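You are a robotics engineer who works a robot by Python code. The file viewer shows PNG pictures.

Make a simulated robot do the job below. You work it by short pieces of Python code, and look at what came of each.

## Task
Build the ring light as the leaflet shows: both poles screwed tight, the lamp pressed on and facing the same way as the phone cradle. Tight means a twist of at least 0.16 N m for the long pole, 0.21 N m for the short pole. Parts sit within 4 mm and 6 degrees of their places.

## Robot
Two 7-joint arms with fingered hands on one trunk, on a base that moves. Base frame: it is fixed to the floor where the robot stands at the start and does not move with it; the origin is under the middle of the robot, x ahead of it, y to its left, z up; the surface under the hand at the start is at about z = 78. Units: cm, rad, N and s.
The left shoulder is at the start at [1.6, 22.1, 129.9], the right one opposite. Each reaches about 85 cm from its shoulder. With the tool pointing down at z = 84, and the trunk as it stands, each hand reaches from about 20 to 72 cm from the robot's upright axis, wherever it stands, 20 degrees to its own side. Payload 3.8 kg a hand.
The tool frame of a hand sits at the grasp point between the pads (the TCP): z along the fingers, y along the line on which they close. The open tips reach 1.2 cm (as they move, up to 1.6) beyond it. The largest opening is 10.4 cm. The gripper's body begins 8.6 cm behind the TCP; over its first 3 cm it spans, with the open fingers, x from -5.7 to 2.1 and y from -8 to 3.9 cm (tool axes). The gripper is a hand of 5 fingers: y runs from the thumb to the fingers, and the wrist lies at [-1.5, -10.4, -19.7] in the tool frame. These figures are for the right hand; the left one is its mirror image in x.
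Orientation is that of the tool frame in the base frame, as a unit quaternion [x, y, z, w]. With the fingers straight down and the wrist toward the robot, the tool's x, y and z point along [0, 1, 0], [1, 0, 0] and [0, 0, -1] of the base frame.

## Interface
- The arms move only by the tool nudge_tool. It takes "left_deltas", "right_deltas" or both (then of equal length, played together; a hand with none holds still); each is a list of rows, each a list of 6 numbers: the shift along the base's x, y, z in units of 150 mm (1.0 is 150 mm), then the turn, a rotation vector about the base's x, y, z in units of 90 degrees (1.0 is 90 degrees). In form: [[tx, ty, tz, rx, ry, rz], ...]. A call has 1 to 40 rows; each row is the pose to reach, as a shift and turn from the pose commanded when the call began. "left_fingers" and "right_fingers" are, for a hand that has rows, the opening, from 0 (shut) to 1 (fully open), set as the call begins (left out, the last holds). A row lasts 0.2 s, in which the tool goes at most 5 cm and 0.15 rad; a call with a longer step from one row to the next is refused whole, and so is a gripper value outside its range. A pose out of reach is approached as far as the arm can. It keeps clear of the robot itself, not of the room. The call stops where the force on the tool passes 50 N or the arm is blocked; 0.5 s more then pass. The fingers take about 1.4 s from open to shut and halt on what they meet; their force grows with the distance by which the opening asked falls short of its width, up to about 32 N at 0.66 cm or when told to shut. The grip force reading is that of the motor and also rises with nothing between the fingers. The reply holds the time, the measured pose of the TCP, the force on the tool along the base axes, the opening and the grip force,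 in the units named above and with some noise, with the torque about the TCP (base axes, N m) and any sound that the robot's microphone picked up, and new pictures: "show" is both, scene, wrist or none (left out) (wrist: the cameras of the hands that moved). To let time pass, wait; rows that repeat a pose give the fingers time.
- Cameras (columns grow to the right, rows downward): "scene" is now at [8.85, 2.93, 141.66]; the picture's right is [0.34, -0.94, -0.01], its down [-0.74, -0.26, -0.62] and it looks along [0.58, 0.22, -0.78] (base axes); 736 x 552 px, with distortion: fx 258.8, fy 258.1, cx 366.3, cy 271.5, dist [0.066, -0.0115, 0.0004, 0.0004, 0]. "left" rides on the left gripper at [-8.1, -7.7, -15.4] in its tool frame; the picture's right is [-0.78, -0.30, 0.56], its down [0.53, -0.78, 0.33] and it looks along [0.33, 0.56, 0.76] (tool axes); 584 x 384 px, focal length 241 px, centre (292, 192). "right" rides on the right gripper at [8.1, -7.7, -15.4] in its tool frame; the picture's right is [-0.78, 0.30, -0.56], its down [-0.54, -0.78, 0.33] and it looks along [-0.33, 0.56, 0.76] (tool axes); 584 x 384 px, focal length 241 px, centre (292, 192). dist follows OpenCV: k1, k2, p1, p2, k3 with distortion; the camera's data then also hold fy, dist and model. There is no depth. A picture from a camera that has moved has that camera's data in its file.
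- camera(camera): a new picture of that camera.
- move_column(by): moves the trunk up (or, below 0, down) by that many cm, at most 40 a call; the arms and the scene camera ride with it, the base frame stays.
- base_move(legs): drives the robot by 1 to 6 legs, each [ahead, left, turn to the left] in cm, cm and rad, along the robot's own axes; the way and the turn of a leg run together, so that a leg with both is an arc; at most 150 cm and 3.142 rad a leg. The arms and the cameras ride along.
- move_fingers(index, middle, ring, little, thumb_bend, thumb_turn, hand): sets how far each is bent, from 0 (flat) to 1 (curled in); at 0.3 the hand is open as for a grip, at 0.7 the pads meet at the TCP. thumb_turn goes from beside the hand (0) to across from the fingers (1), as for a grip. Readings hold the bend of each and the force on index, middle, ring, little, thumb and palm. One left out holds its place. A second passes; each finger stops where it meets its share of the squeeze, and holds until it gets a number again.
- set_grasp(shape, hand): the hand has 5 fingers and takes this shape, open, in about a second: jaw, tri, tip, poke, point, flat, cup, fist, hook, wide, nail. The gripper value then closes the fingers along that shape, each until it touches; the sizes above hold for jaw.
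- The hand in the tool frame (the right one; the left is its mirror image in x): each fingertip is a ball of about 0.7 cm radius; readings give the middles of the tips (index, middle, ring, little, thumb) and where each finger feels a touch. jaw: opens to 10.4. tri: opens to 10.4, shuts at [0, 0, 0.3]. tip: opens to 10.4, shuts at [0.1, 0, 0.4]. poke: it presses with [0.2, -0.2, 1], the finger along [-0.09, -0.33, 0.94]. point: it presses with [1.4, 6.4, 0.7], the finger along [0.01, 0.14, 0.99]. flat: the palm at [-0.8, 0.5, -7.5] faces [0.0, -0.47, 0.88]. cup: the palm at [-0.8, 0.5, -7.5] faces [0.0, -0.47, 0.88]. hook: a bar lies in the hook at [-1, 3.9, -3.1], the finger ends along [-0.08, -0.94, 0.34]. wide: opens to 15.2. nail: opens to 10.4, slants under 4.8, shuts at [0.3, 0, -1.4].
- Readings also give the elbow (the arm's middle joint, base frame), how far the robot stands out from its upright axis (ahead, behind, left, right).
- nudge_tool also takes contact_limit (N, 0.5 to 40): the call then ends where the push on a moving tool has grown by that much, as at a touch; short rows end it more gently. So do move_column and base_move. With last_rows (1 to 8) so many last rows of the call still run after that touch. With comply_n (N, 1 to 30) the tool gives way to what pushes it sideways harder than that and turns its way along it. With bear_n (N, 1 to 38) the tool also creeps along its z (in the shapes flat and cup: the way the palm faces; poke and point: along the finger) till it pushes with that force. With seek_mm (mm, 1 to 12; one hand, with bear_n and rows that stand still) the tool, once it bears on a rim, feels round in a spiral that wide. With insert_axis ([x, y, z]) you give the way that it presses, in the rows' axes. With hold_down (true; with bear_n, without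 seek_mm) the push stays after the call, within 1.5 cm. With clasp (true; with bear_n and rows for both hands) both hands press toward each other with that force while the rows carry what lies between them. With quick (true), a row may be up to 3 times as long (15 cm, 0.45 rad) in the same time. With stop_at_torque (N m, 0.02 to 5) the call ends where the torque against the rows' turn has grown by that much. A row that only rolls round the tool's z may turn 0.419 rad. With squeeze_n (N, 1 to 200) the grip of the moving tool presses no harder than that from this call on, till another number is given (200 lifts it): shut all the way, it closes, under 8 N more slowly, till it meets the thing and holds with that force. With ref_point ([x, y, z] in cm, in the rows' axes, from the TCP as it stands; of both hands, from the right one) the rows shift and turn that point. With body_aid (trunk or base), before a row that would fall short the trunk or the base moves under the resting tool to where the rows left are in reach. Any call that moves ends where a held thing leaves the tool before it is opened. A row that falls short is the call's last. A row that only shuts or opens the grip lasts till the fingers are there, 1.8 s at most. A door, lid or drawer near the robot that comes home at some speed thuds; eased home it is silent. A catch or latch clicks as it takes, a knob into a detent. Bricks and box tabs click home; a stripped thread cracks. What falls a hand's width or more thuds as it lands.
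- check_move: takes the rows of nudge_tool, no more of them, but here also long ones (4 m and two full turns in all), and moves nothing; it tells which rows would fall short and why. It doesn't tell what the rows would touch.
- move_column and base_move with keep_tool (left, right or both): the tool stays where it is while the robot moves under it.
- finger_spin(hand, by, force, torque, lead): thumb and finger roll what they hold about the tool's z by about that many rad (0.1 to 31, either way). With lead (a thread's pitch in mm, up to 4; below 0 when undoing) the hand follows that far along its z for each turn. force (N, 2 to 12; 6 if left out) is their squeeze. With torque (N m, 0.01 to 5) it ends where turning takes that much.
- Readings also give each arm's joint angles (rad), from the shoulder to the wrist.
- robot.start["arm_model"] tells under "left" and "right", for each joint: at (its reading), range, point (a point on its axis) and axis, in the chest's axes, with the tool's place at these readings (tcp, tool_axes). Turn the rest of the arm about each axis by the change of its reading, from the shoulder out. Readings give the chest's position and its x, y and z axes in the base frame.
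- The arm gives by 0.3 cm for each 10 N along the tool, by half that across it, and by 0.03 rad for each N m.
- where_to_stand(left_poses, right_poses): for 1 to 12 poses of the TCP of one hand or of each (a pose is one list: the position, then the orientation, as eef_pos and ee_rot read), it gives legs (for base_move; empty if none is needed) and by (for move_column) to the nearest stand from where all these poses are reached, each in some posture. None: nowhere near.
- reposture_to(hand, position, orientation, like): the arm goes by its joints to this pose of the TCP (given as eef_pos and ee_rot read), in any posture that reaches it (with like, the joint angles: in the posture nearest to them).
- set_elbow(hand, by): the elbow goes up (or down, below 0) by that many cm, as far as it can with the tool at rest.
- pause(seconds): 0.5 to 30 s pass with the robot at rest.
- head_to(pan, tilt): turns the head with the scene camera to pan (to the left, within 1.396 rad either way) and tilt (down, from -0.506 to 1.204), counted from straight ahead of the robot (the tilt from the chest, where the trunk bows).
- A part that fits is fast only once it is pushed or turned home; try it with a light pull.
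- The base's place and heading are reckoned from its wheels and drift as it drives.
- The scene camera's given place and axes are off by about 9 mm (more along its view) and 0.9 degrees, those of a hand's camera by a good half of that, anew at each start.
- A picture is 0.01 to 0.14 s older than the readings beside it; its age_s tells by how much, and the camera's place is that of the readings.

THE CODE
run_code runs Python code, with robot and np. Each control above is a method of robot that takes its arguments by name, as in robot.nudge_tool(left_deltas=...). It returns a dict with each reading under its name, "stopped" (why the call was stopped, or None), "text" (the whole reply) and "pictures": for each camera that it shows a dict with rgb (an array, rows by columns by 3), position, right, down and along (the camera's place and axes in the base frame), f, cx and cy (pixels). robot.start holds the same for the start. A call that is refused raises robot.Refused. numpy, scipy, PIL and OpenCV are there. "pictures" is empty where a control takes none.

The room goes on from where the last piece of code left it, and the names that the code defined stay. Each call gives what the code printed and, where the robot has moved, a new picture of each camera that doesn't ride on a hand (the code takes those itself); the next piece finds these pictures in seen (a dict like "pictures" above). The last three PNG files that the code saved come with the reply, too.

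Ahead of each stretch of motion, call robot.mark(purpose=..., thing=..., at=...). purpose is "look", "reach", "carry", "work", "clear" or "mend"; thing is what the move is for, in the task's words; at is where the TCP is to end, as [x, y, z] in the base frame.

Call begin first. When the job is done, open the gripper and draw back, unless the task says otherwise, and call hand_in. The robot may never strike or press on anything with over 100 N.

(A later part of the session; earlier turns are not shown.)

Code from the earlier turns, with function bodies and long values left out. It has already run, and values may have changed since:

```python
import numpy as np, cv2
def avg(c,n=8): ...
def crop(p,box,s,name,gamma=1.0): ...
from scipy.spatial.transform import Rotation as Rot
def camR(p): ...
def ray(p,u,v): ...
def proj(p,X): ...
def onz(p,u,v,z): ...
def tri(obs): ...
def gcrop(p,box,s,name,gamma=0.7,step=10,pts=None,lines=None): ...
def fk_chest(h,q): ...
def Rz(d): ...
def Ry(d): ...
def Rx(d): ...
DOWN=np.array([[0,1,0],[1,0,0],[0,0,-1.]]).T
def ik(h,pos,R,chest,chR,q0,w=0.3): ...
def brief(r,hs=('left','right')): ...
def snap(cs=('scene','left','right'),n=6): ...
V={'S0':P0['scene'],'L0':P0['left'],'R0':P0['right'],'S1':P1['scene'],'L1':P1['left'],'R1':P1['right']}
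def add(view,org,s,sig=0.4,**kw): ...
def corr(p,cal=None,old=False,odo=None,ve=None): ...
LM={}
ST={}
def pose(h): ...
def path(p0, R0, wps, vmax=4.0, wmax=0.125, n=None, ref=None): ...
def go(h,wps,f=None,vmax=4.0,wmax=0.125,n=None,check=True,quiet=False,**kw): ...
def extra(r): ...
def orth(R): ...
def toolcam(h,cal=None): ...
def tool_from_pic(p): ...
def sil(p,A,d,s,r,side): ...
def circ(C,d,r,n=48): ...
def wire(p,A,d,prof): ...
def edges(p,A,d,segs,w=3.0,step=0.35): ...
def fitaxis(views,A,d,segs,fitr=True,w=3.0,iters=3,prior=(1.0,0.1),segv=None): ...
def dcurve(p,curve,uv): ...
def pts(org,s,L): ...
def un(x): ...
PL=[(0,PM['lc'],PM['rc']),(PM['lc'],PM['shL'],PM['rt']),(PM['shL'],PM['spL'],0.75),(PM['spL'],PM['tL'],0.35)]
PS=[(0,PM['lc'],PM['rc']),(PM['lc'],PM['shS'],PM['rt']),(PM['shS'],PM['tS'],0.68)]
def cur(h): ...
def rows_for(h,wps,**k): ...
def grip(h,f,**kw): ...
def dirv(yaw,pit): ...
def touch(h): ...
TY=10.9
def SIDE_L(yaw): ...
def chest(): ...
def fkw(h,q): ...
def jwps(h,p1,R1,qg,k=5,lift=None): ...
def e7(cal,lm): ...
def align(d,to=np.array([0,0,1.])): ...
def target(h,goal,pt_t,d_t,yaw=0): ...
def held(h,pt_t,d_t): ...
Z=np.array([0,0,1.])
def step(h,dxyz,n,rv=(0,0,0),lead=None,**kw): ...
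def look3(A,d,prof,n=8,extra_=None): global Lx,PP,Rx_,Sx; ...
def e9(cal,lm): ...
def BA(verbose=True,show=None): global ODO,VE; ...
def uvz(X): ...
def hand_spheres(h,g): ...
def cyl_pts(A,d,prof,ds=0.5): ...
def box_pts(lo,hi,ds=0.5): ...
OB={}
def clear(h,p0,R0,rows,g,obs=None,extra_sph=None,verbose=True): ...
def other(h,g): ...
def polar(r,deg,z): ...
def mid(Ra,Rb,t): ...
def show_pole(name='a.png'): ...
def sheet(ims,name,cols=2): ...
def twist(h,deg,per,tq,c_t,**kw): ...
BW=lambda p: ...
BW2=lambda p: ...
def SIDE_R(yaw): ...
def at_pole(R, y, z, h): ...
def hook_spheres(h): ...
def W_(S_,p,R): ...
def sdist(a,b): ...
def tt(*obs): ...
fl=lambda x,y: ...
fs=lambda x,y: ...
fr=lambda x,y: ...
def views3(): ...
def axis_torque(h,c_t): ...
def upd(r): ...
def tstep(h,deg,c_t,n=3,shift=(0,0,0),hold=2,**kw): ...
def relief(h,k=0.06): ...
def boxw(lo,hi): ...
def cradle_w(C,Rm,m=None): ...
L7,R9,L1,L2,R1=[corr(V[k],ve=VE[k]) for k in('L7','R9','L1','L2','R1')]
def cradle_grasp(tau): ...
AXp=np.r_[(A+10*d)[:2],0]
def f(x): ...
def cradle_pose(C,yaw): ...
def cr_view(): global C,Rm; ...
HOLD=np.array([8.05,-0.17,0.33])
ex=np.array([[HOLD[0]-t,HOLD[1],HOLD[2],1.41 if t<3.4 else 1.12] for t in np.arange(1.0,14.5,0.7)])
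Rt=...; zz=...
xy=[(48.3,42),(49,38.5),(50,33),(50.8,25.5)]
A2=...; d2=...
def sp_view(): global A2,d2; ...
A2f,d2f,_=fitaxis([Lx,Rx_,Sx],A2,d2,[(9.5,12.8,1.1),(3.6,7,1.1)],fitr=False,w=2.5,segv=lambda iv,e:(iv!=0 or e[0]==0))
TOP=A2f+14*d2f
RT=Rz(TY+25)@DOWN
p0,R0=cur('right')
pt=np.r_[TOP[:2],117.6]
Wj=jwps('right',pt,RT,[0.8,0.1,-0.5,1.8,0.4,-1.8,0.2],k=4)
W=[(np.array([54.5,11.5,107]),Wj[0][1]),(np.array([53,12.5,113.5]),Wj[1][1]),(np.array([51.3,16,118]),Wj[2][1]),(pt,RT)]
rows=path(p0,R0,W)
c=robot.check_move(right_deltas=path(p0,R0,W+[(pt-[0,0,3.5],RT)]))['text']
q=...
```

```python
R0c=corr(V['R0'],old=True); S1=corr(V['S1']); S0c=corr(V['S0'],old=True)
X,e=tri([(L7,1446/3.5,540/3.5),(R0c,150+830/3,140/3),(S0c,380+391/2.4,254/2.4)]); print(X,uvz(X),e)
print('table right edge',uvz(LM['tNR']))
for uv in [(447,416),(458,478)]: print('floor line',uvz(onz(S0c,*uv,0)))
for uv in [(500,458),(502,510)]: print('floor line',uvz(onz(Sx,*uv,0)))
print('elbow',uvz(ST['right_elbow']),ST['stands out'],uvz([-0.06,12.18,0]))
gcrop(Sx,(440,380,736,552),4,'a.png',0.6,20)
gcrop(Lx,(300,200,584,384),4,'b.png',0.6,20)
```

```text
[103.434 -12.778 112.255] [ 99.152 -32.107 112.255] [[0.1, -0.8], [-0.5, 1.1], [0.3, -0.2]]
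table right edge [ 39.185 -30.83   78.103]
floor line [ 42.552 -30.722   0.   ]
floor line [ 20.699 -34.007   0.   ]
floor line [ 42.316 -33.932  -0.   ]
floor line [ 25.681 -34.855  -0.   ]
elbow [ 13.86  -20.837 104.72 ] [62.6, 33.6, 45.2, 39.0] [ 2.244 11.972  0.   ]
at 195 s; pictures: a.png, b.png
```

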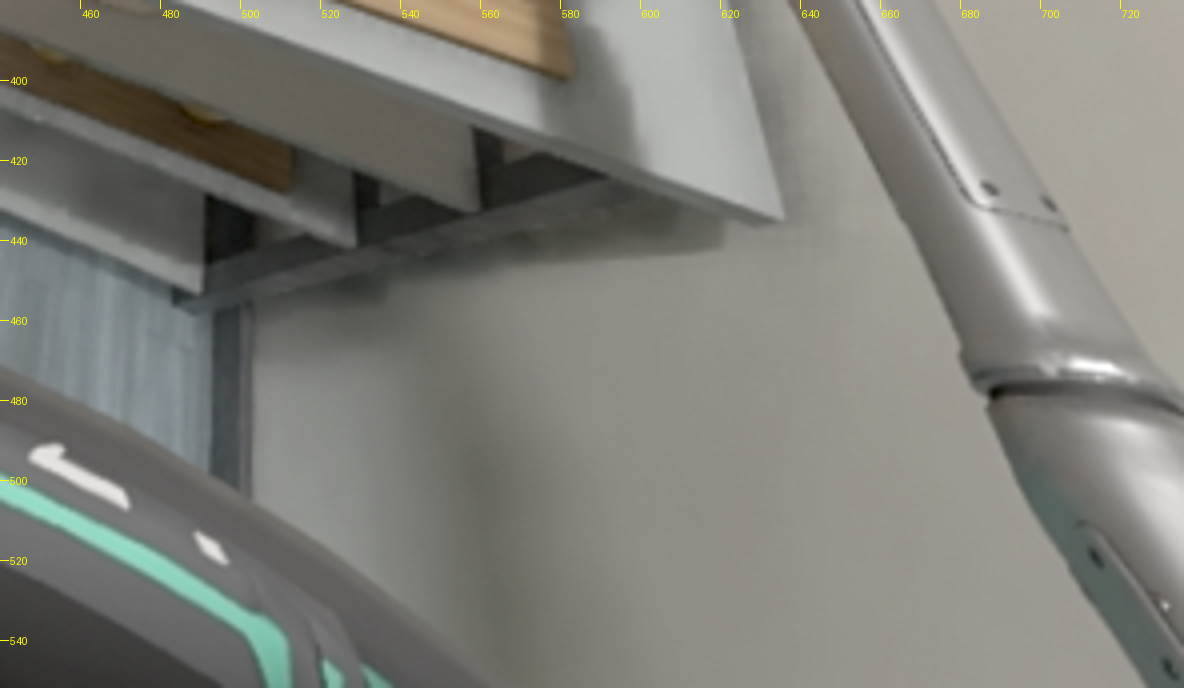

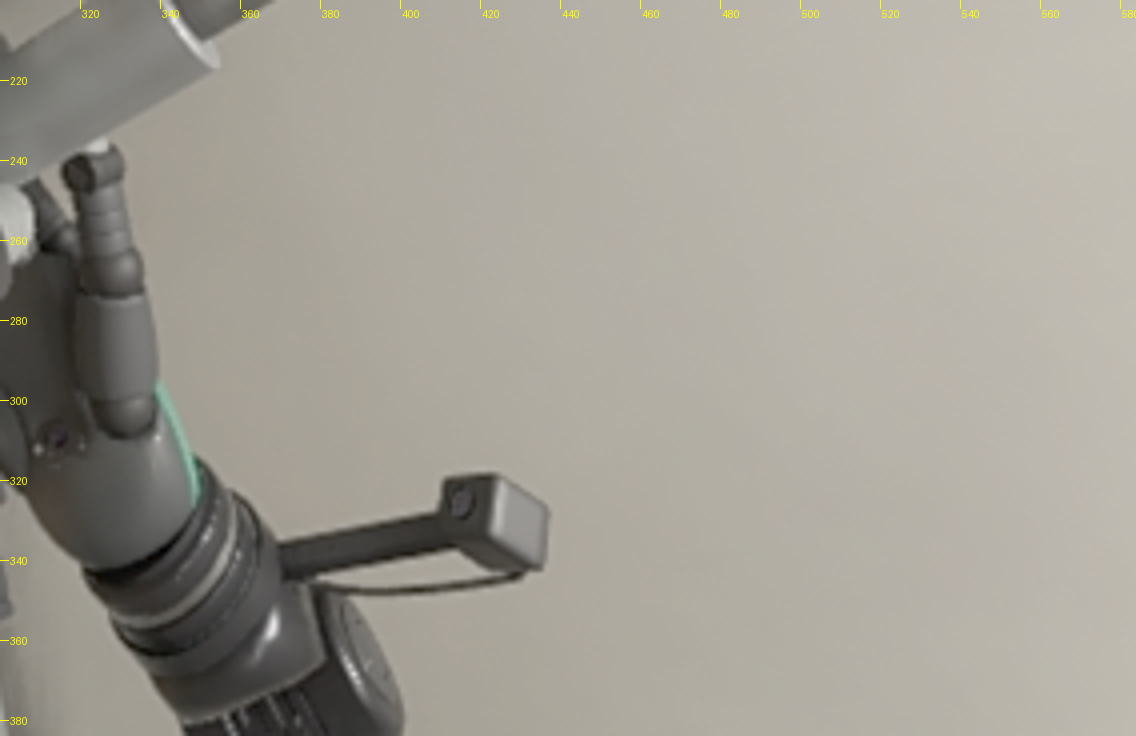

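```python
robot.mark(purpose='reach',thing='short pole',at=[50.3,20.5,114.5])
r=upd(robot.set_elbow(hand='right',by=-2.5)); brief(r,('right',)); extra(r); print(r['stands out'])
r=upd(robot.set_grasp(shape='tip',hand='right'))
def simik(h,p0,R0,rows,k=2):
    q=np.array(ST[h+'_joint angles']); ev=[]
    for rw in rows[::k]+[rows[-1]]:
        q,e,pp=ik(h,p0+np.array(rw[:3])*15,Rot.from_rotvec(np.array(rw[3:])*np.pi/2).as_matrix()@R0,*chest(),q); ev.append(round(float(uvz(pp[3])[1]),1))
    print('elbow V',ev,'end q',q.round(2),round(e,2)); return ev
p0,R0=cur('right'); pt=np.array([50.25,20.52,117.7])
Wj=jwps('right',pt,RT,[0.8,0.1,-0.5,1.8,0.4,-1.8,0.2],k=4)
W=[(np.array([53.5,13,107]),Wj[0][1]),(np.array([52.3,14.2,113.5]),Wj[1][1]),(np.array([51,17,118]),Wj[2][1]),(pt,RT)]
rows=path(p0,R0,W); c=robot.check_move(right_deltas=path(p0,R0,W+[(pt-[0,0,3.5],RT)]))['text']; print(len(rows),c[:200])
o=clear('right',p0,R0,rows,3.6,dict(OB,left=other('left',2))); ev=simik('right',p0,R0,rows)
```

```text
t 195.5 stopped: None
  right pos [55.56, 12.75, 100.4] q [-0.462, -0.542, -0.442, 0.545] F [-1.4, 0.4, 0.7] T [0.03, -0.02, -0.01] gap 3.99 grip 0.1
    joints [0.278, 0.286, -0.129, 1.3, 1.874, -0.873, -0.017] elbow [16.78, -15.1, 103.8] ff [0.1, 0.0, 0.1, 0.0, 0.1, 0.0]
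[62.6, 33.6, 45.2, 35.8]
17 every row is in reach
right fingertips at the last pose, as now bent (base frame): [[54.8, 23.8, 114.0], [50.4, 19.5, 118.7], [51.0, 17.9, 119.4], [51.6, 16.9, 120.1], [45.2, 17.7, 113.9]]
   base >16.1
   pole >6.9
   short [6.1, 6.1, 6.2, 6.4, 5.8, 5.3, 4.7, 4.0, 3.4, 3.1, 2.9, 3.0, 2.8, 2.6, 2.5, 2.5, 2.5]
   cradle >5.5
   left >5.1
   board >16.7
elbow V [-18.7, -20.9, -22.4, -23.8, -24.1, -24.0, -22.8, -21.2, -19.6, -19.6] end q [ 1.19  0.4  -0.88  1.75  0.85 -1.6   0.58] 0.0
at 196 s; pictures: scene
```

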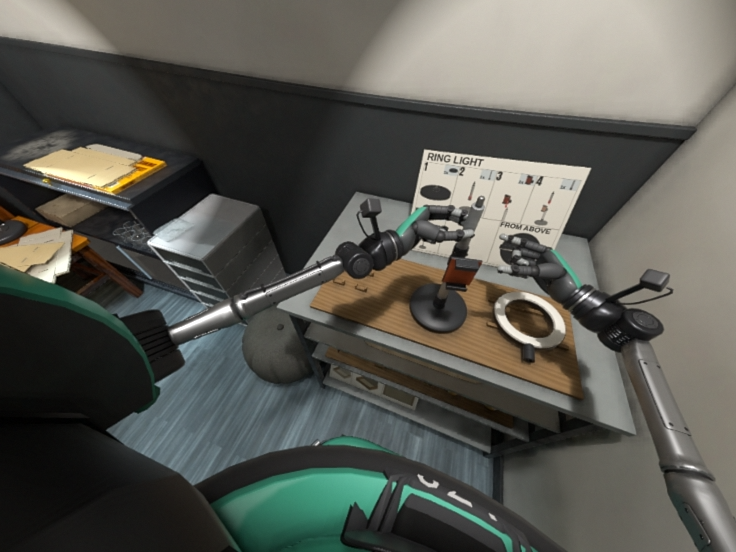

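```python
r=upd(robot.set_elbow(hand='right',by=-7)); brief(r,('right',)); print(r['stands out'])
p0,R0=cur('right')
W=[(np.array([53.5,13.5,107]),Rz(-6)@Wj[0][1]),(np.array([52,14.7,113.5]),Rz(-10)@Wj[1][1]),(np.array([51,17.3,118]),Rz(-7)@Wj[2][1]),(pt,RT)]
rows=path(p0,R0,W); c=robot.check_move(right_deltas=path(p0,R0,W+[(pt-[0,0,3.5],RT)]))['text']; print(len(rows),c[:100])
o=clear('right',p0,R0,rows,4.5,dict(OB,left=other('left',2))); ev=simik('right',p0,R0,rows)
if c.startswith('every') and min(ev)>-20.5 and min(o['short'])>1.5:
    r=upd(robot.nudge_tool(right_deltas=rows,right_fingers=0.35)); brief(r); extra(r); print(r['stands out']); touch('right')
    look3(0,0,0); A2=AXp+[0,0,100.1]; p,R=cur('right'); print(p)
    gcrop(Rx_,(190,180,340,310),7,'a.png',0.55,10,lines=wire(Rx_,A2,Z,PS))
    gcrop(Lx,(270,90,500,270),5,'b.png',0.6,10,lines=wire(Lx,A2,Z,PS),pts=np.array(ST['right_fingertips'])[[0,4]]@R.T+p)
```

```text
t 197.2 stopped: None
  right pos [55.51, 12.81, 100.39] q [-0.462, -0.542, -0.441, 0.546] F [0.8, 0.0, -0.2] T [0.02, 0.0, 0.01] gap 10.37 grip 0.0
    joints [0.271, 0.166, 0.014, 1.302, 1.705, -0.976, 0.01] elbow [16.19, -12.29, 102.72] ff [0.1, 0.0, 0.0, 0.1, 0.0, 0.0]
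[61.6, 33.6, 45.2, 34.5]
16 every row is in reach
right fingertips at the last pose, as now bent (base frame): [[54.8, 23.7, 114
   base >16.2
   pole >6.8
   short [5.9, 5.9, 5.9, 6.1, 5.5, 4.8, 4.1, 3.5, 3.2, 3.0, 3.2, 3.1, 2.9, 2.8, 2.8, 2.8]
   cradle >4.8
   left >4.9
   board >16.8
elbow V [-15.7, -18.1, -20.2, -21.9, -22.4, -21.6, -20.2, -18.4, -17.9] end q [ 1.11  0.33 -0.78  1.75  0.76 -1.67  0.52] 0.0
at 197 s; pictures: scene
```

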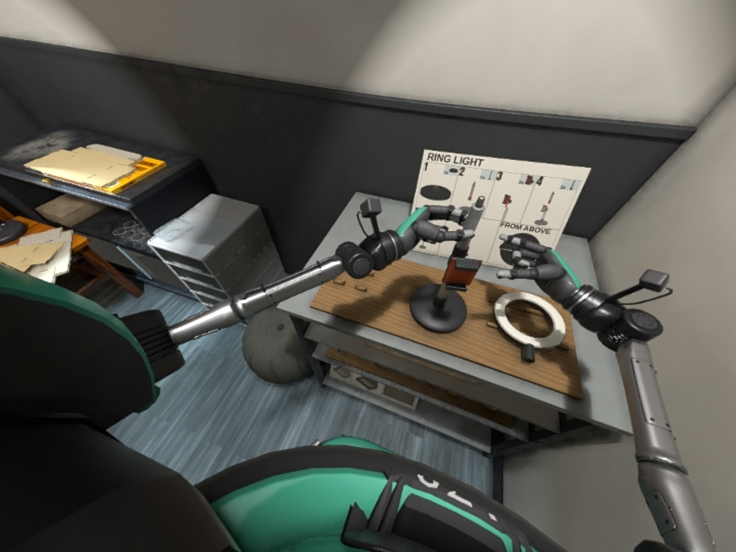

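```python
import inspect
look3(0,0,0)
from PIL import Image
Image.fromarray(PP['scene']['rgb']).resize((1472,1104),Image.LANCZOS).save('s.png')
Image.fromarray(PP['left']['rgb']).resize((1168,768),Image.LANCZOS).save('l.png')
Image.fromarray(PP['right']['rgb']).resize((1168,768),Image.LANCZOS).save('r.png')
```

```text
at 197 s; pictures: s.png, l.png, r.png
```

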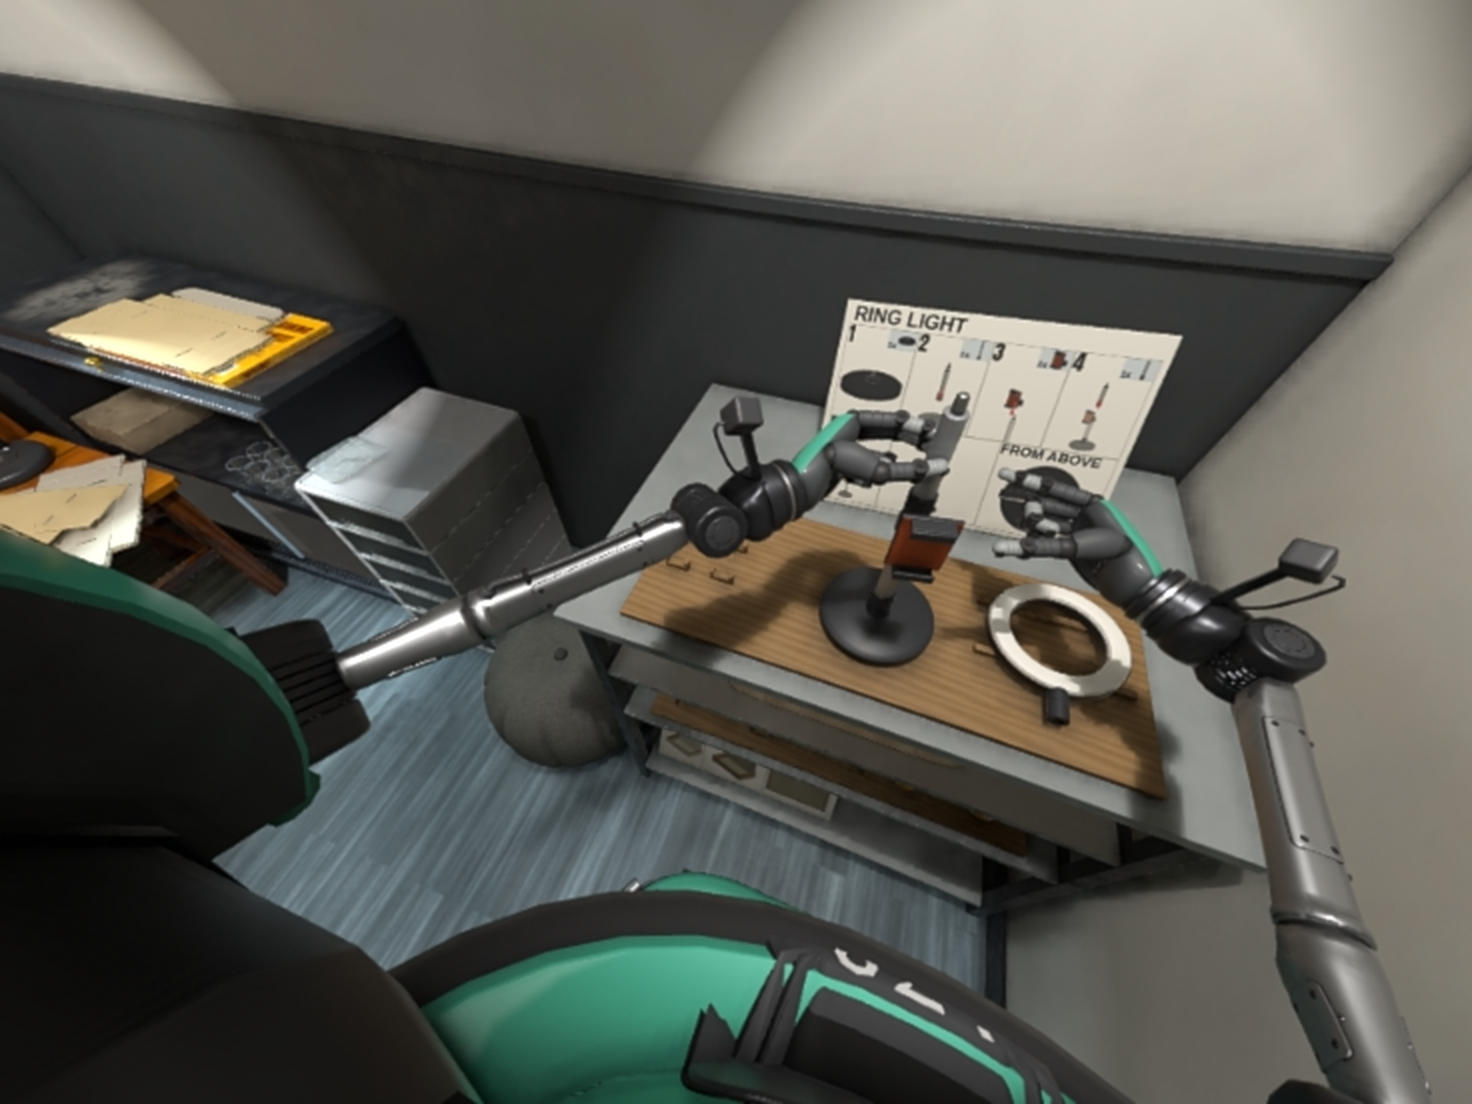

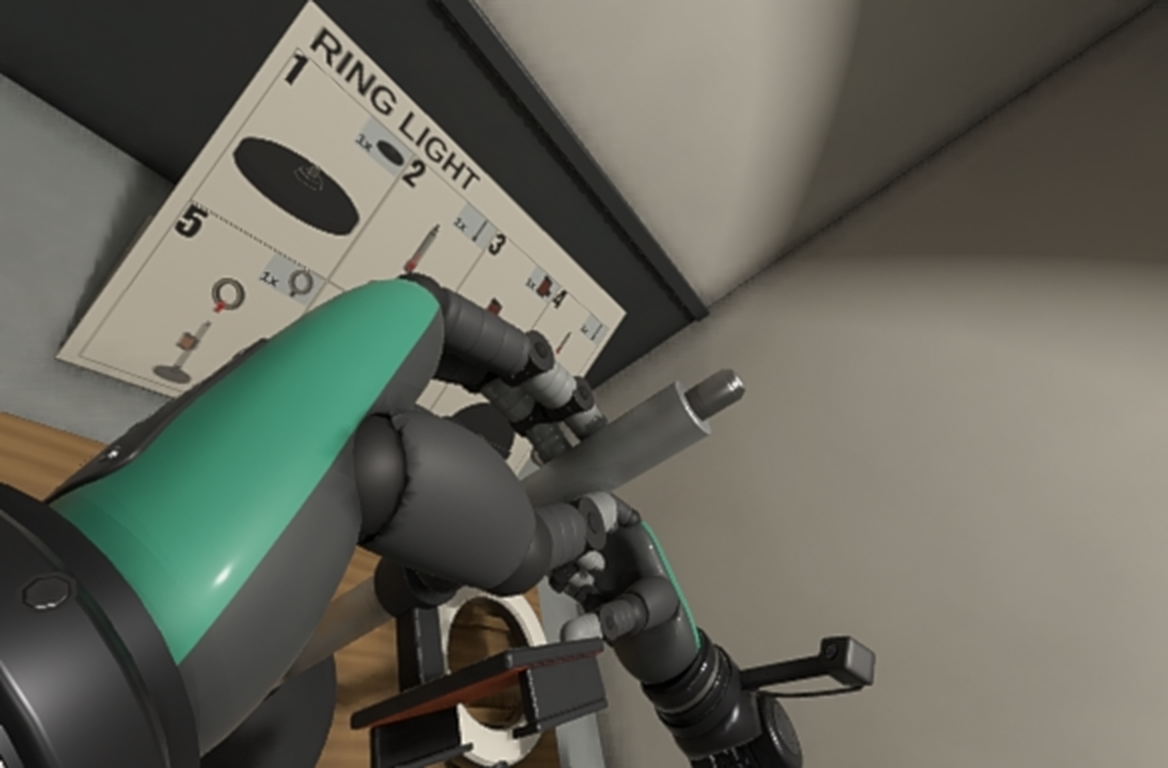

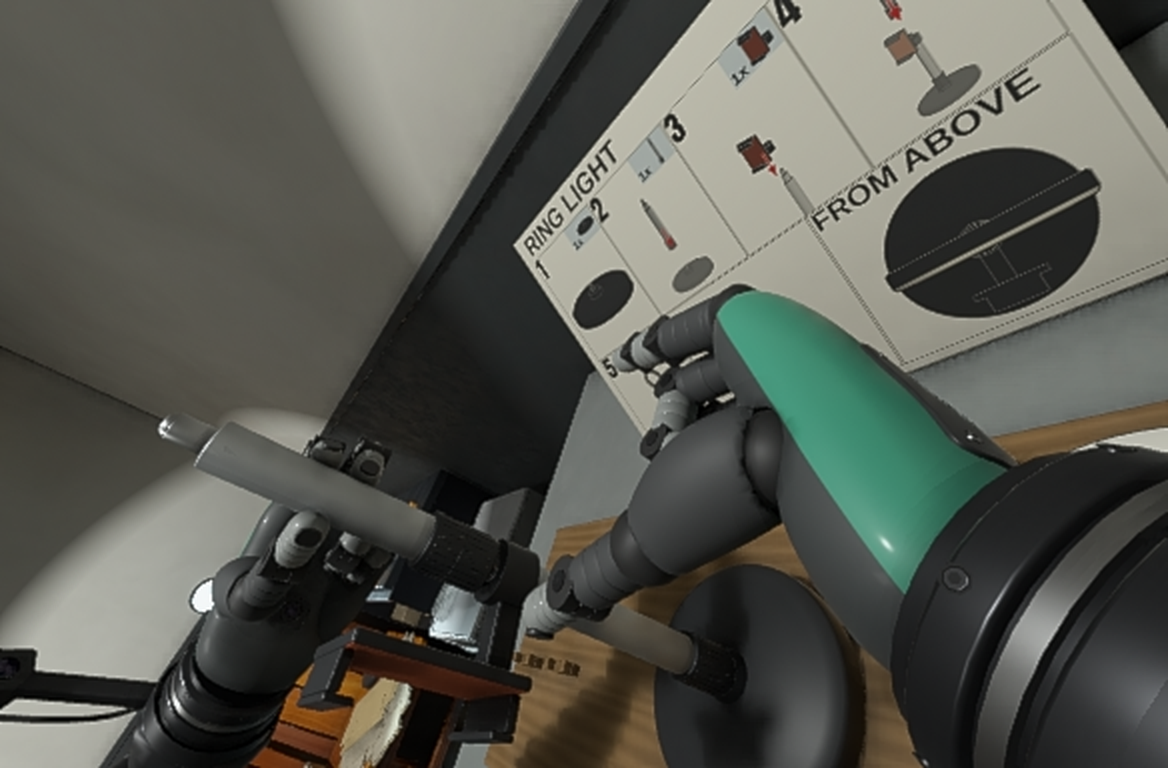

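```python
print(PS, PL)
A2=AXp+[0,0,100.1]
gcrop(Rx_,(70,195,190,290),9,'a.png',0.6,10,lines=wire(Rx_,A2,Z,PS))
gcrop(Lx,(290,170,390,250),10,'b.png',0.6,10,lines=wire(Lx,A2,Z,PS))
gcrop(Sx,(440,185,510,265),12,'c.png',0.6,10,lines=wire(Sx,A2,Z,PS))
p0,R0=cur('right'); print(p0)
rows=rows_for('right',W); print(len(rows))
simik('right',p0,R0,rows)
print(robot.check_move(right_deltas=rows)['text'])
print(ST['stands out'] if 'stands out' in ST else [k for k in ST])
```

```text
[(0, np.float64(3.3339475003291357), np.float64(1.4079484506893654)), (np.float64(3.3339475003291357), np.float64(13.023913553322025), np.float64(1.1186781594954123)), (np.float64(13.023913553322025), np.float64(14.86559602790713), 0.68)] [(0, np.float64(3.3339475003291357), np.float64(1.4079484506893654)), (np.float64(3.3339475003291357), np.float64(14.72568604164185), np.float64(1.1186781594954123)), (np.float64(14.72568604164185), np.float64(16.832620712791513), 0.75), (np.float64(16.832620712791513), np.float64(18.301598118305492), 0.35)]
[ 55.542  12.884 100.491]
16
elbow V [-15.7, -18.1, -20.2, -21.9, -22.4, -21.6, -20.2, -18.4, -17.9] end q [ 1.11  0.33 -0.78  1.75  0.76 -1.67  0.52] 0.0
every row is in reach
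right fingertips at the last pose, as now bent (base frame): [[54.8, 23.7, 117.5], [50.3, 19.4, 122.4], [51.0, 17.9, 123.2], [51.6, 16.9, 123.9], [45.3, 16.8, 117.5]]
[61.6, 33.6, 45.2, 34.5]
at 197 s; pictures: scene, a.png, b.png, c.png
```

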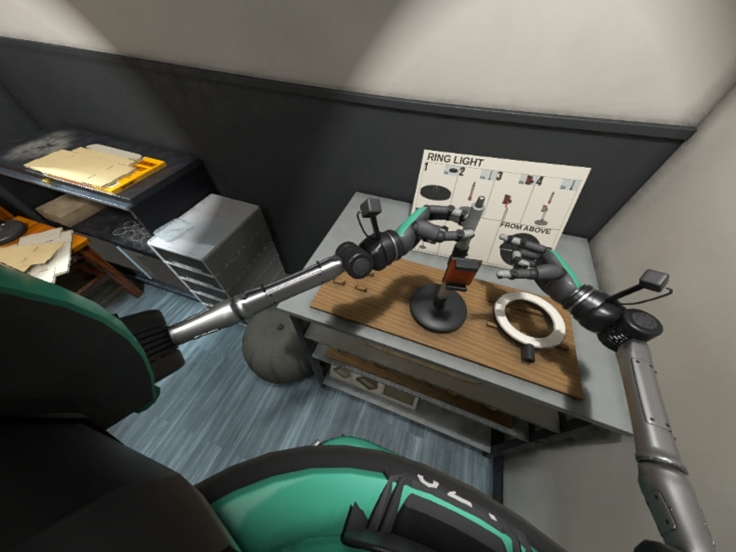

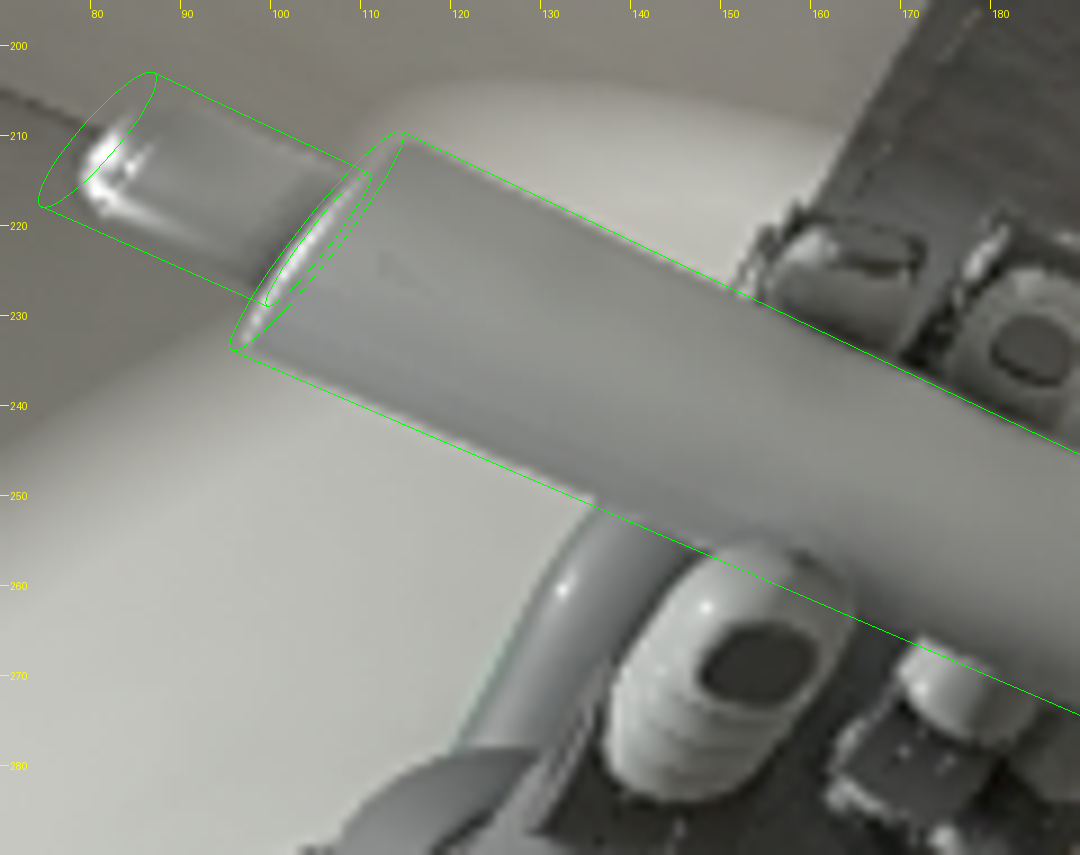

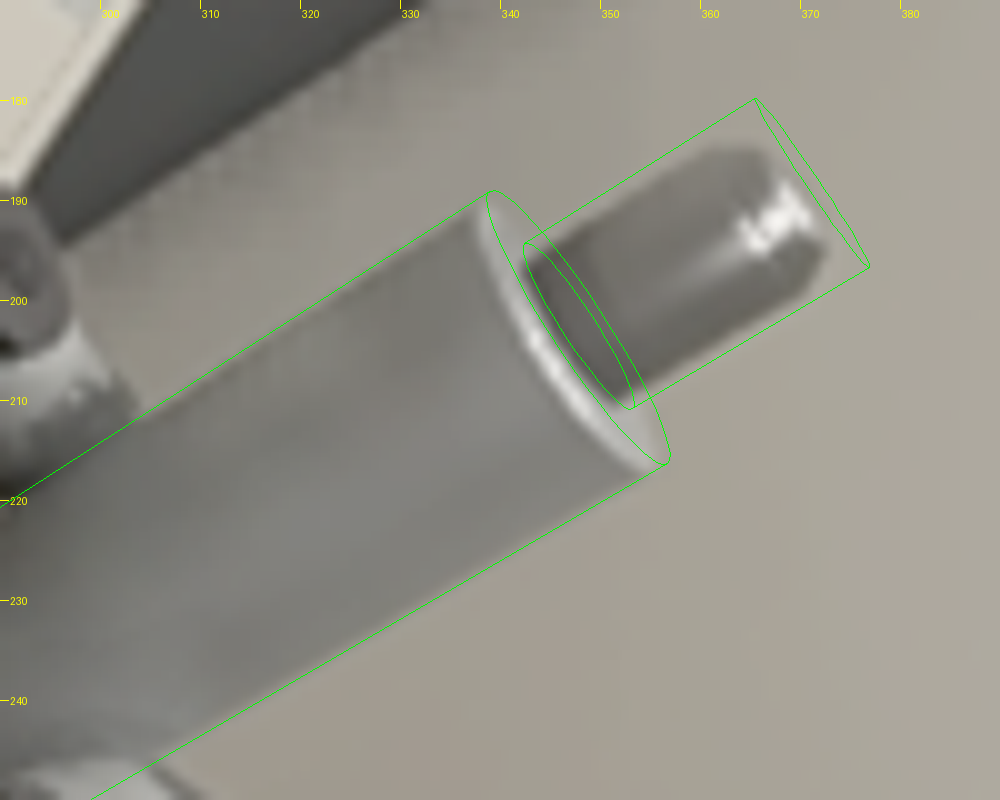

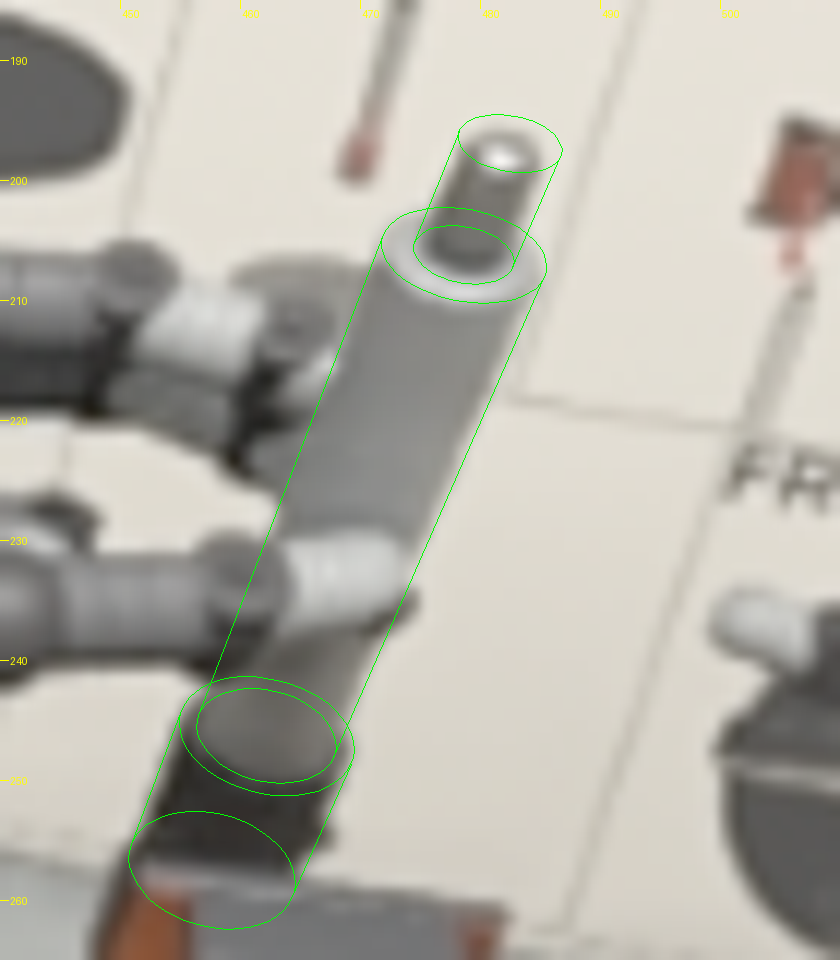

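```python
robot.mark(purpose='reach',thing='short pole',at=[50.25,20.52,114.3])
r=go('right',W[:1],f=0.7)
print(uvz(np.array(ST['right_elbow'])),ST['stands out'])
p0,R0=cur('right'); rows=rows_for('right',W[1:]); ev=simik('right',p0,R0,rows)
if min(ev)>-23.3:
    r=go('right',W[1:],f=0.45)
    print(uvz(np.array(ST['right_elbow'])),ST['stands out']); brief(r,('left',))
```

```text
t 199.6 stopped: None
  right pos [53.47, 13.34, 106.97] q [0.42, 0.707, 0.343, -0.454] F [0.6, -0.4, 0.3] T [0.0, -0.01, -0.02] gap 7.25 grip 0.1
    joints [0.4, 0.36, -0.138, 1.503, 1.569, -1.105, 0.12] elbow [19.94, -16.66, 105.75] ff [0.0, 0.1, 0.0, 0.0, 0.1, 0.0]
  >> right joints allow a turn about the tool's z of: [2.443, -1.222]
[ 16.43 -20.13 105.75] [59.2, 33.6, 45.2, 38.4]
elbow V [-20.8, -22.4, -23.0, -22.1, -20.6, -18.7, -18.2] end q [ 1.13  0.34 -0.8   1.75  0.78 -1.66  0.53] 0.0
t 202.4 stopped: None
  right pos [50.14, 20.47, 117.69] q [0.456, 0.89, 0.001, 0.001] F [-0.1, -0.6, -0.3] T [-0.01, -0.06, -0.02] gap 4.64 grip 0.0
    joints [1.138, 0.361, -0.817, 1.765, 0.798, -1.644, 0.545] elbow [32.7, -12.78, 119.41] ff [0.0, 0.0, 0.1, 0.0, 0.1, 0.1]
  >> right joints allow a turn about the tool's z of: [2.269, -2.094]
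[ 29.693 -18.733 119.41 ] [56.2, 33.6, 45.2, 37.8]
t 202.4 stopped: None
  left pos [50.29, 20.89, 108.09] q [0.402, 0.581, -0.398, 0.585] F [1.4, -1.5, 1.5] T [0.0, 0.01, 0.03] gap 1.45 grip 13.9
    joints [0.346, 0.613, -0.728, 1.803, 1.07, -0.058, 1.168] elbow [4.06, 50.7, 107.2] ff [7.7, 6.2, 0.0, 0.0, 13.2, 0.0]
at 202 s; pictures: scene
```

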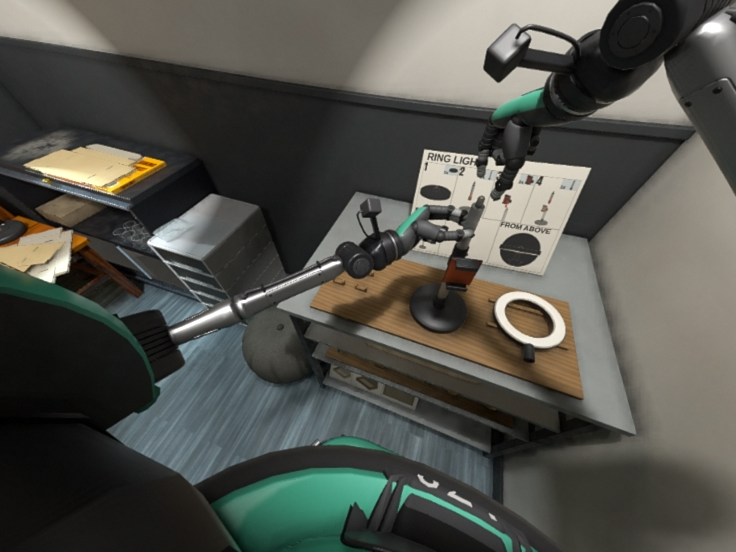

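```python
look3(0,0,0); V['R11']=PP['right']; V['S11']=PP['scene']; V['L11']=PP['left']
touch('right'); p,R=cur('right'); print(p)
tips=np.array(ST['right_fingertips'])
print(tips)
A2=AXp+[0,0,100.05]
PS2=[PS[0],PS[1],(PS[2][0],14.5,0.63)]
gcrop(Rx_,(200,130,400,330),5,'a.png',0.6,10,lines=wire(Rx_,A2,Z,PS2))
gcrop(Lx,(290,110,450,250),7,'b.png',0.6,10,lines=wire(Lx,A2,Z,PS2),pts=np.array([p]))
Image.fromarray(PP['right']['rgb']).resize((1168,768),Image.LANCZOS).save('r.png')
```

```text
gap 4.64 grip 0.0 ff [0.0, 0.0, 0.1, 0.0, 0.1, 0.1] 
  tips [[0.05, 3.02, 0.37], [-0.88, -0.42, -4.73], [-2.47, -0.72, -5.63], [-3.68, -0.79, -6.13], [-0.04, -3.12, 0.3]] 
  touch None
[ 50.21   20.657 117.652]
[[ 0.05  3.02  0.37]
 [-0.88 -0.42 -4.73]
 [-2.47 -0.72 -5.63]
 [-3.68 -0.79 -6.13]
 [-0.04 -3.12  0.3 ]]
at 202 s; pictures: a.png, b.png, r.png
```

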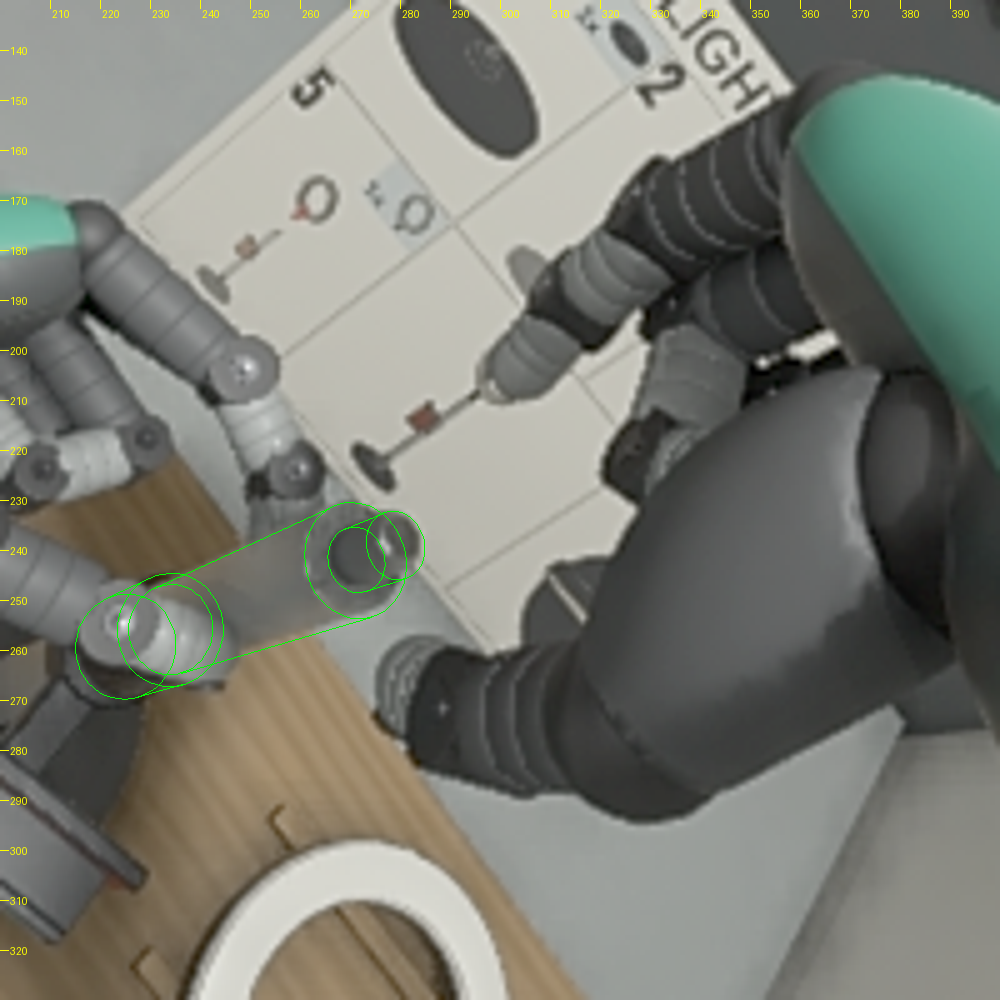

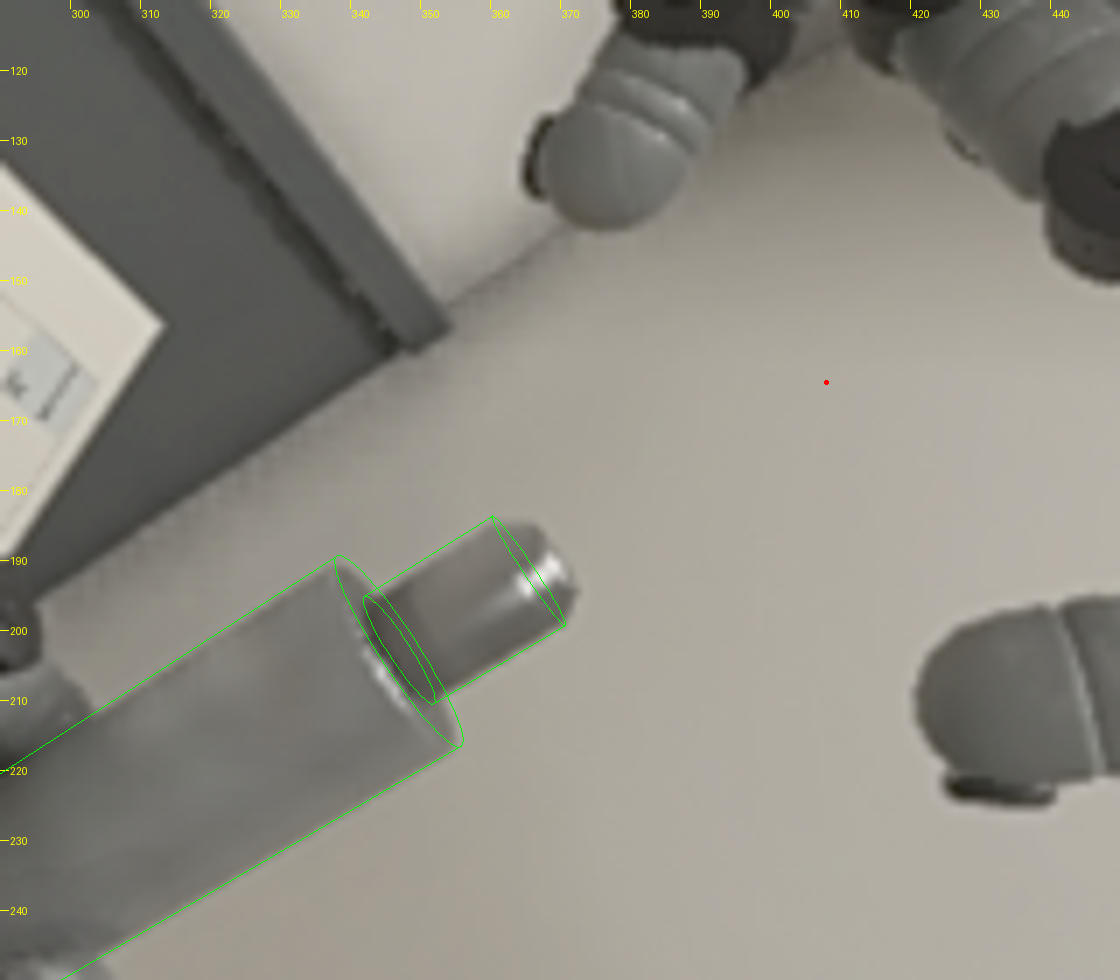

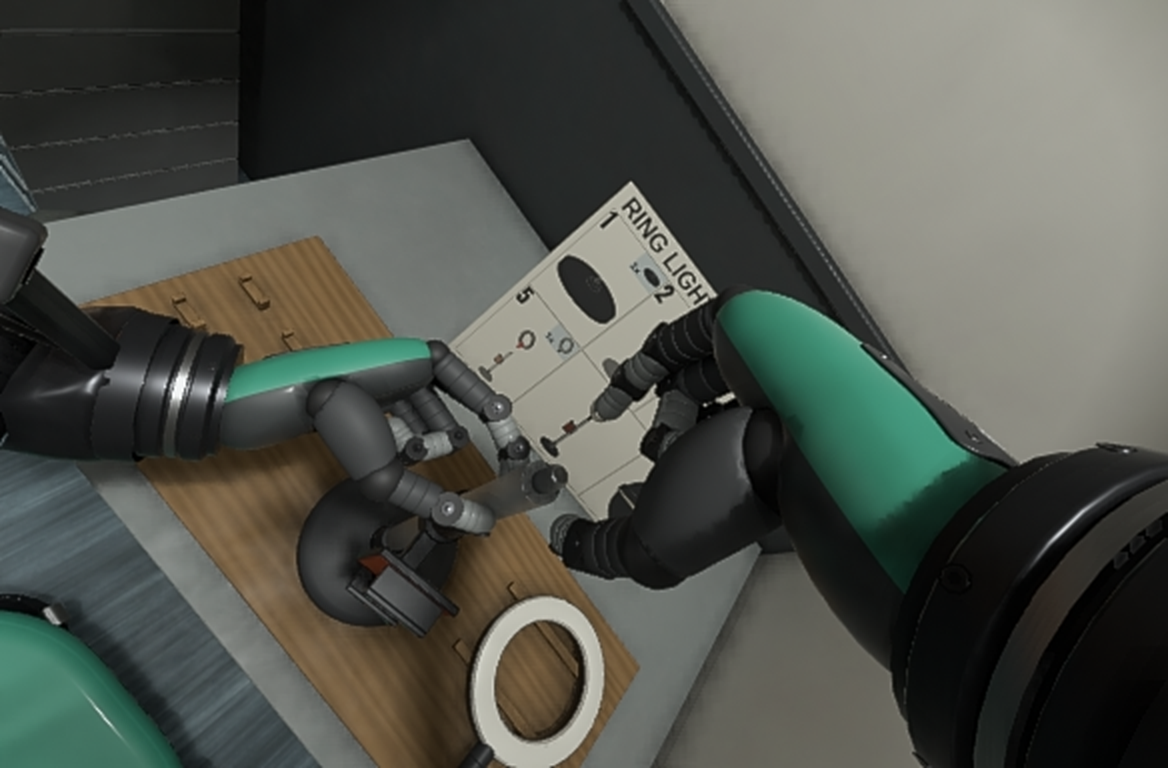

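```python
r=go('right',[((50.27,20.54,114.35),RT)],f=0.3,vmax=1.2)
r=upd(robot.nudge_tool(right_deltas=[[0]*6]*3,right_fingers=0,squeeze_n=8)); brief(r); extra(r); touch('right')
print(r.get('right_mean force'),r.get('left_mean force'))
look3(0,0,0)
gcrop(Lx,(290,130,450,270),7,'b.png',0.6,10,lines=wire(Lx,A2,Z,PS2))
gcrop(Rx_,(220,160,360,300),7,'a.png',0.6,10,lines=wire(Rx_,A2,Z,PS2))
```

```text
t 203.9 stopped: None
  right pos [50.34, 20.29, 114.32] q [0.454, 0.891, 0.002, 0.0] F [0.5, 0.3, -1.1] T [-0.04, 0.05, 0.01] gap 3.04 grip 0.0
    joints [1.072, 0.389, -0.836, 1.784, 0.764, -1.585, 0.541] elbow [32.12, -13.72, 117.94] ff [0.0, 0.1, 0.0, 0.0, 0.0, 0.1]
  >> right joints allow a turn about the tool's z of: [2.443, -2.094]
t 205.9 stopped: None
  left pos [50.29, 20.79, 108.23] q [0.402, 0.581, -0.398, 0.585] F [1.6, -1.0, 2.5] T [-0.02, 0.03, 0.01] gap 1.45 grip 14.0
    joints [0.346, 0.614, -0.728, 1.803, 1.07, -0.058, 1.168] elbow [4.06, 50.7, 107.2] ff [7.9, 5.9, 0.0, 0.0, 13.0, 0.1]
  right pos [50.35, 20.25, 114.31] q [0.455, 0.89, 0.001, 0.0] F [1.0, -2.0, -0.3] T [-0.01, -0.01, -0.02] gap 0.82 grip 4.0
    joints [1.072, 0.389, -0.836, 1.785, 0.764, -1.585, 0.541] elbow [32.12, -13.72, 117.94] ff [4.0, 0.1, 0.1, 0.1, 4.2, 0.0]
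  >> right joints allow a turn about the tool's z of: [2.443, -2.094]
  gap 0.82 grip 4.0 ff [4.0, 0.1, 0.1, 0.1, 4.2, 0.0] 
  tips [[0.12, 1.07, 0.39], [-0.96, -0.32, -5.33], [-2.52, -0.71, -6.09], [-3.53, -0.68, -6.69], [0.11, -1.11, 0.33]] 
  touch [[0.14, 0.59, 0.39], None, None, None, [0.18, -0.6, 0.24]]
[0.28, -0.54, 0.09] [0.99, -1.05, 2.5]
at 206 s; pictures: scene, b.png, a.png
```

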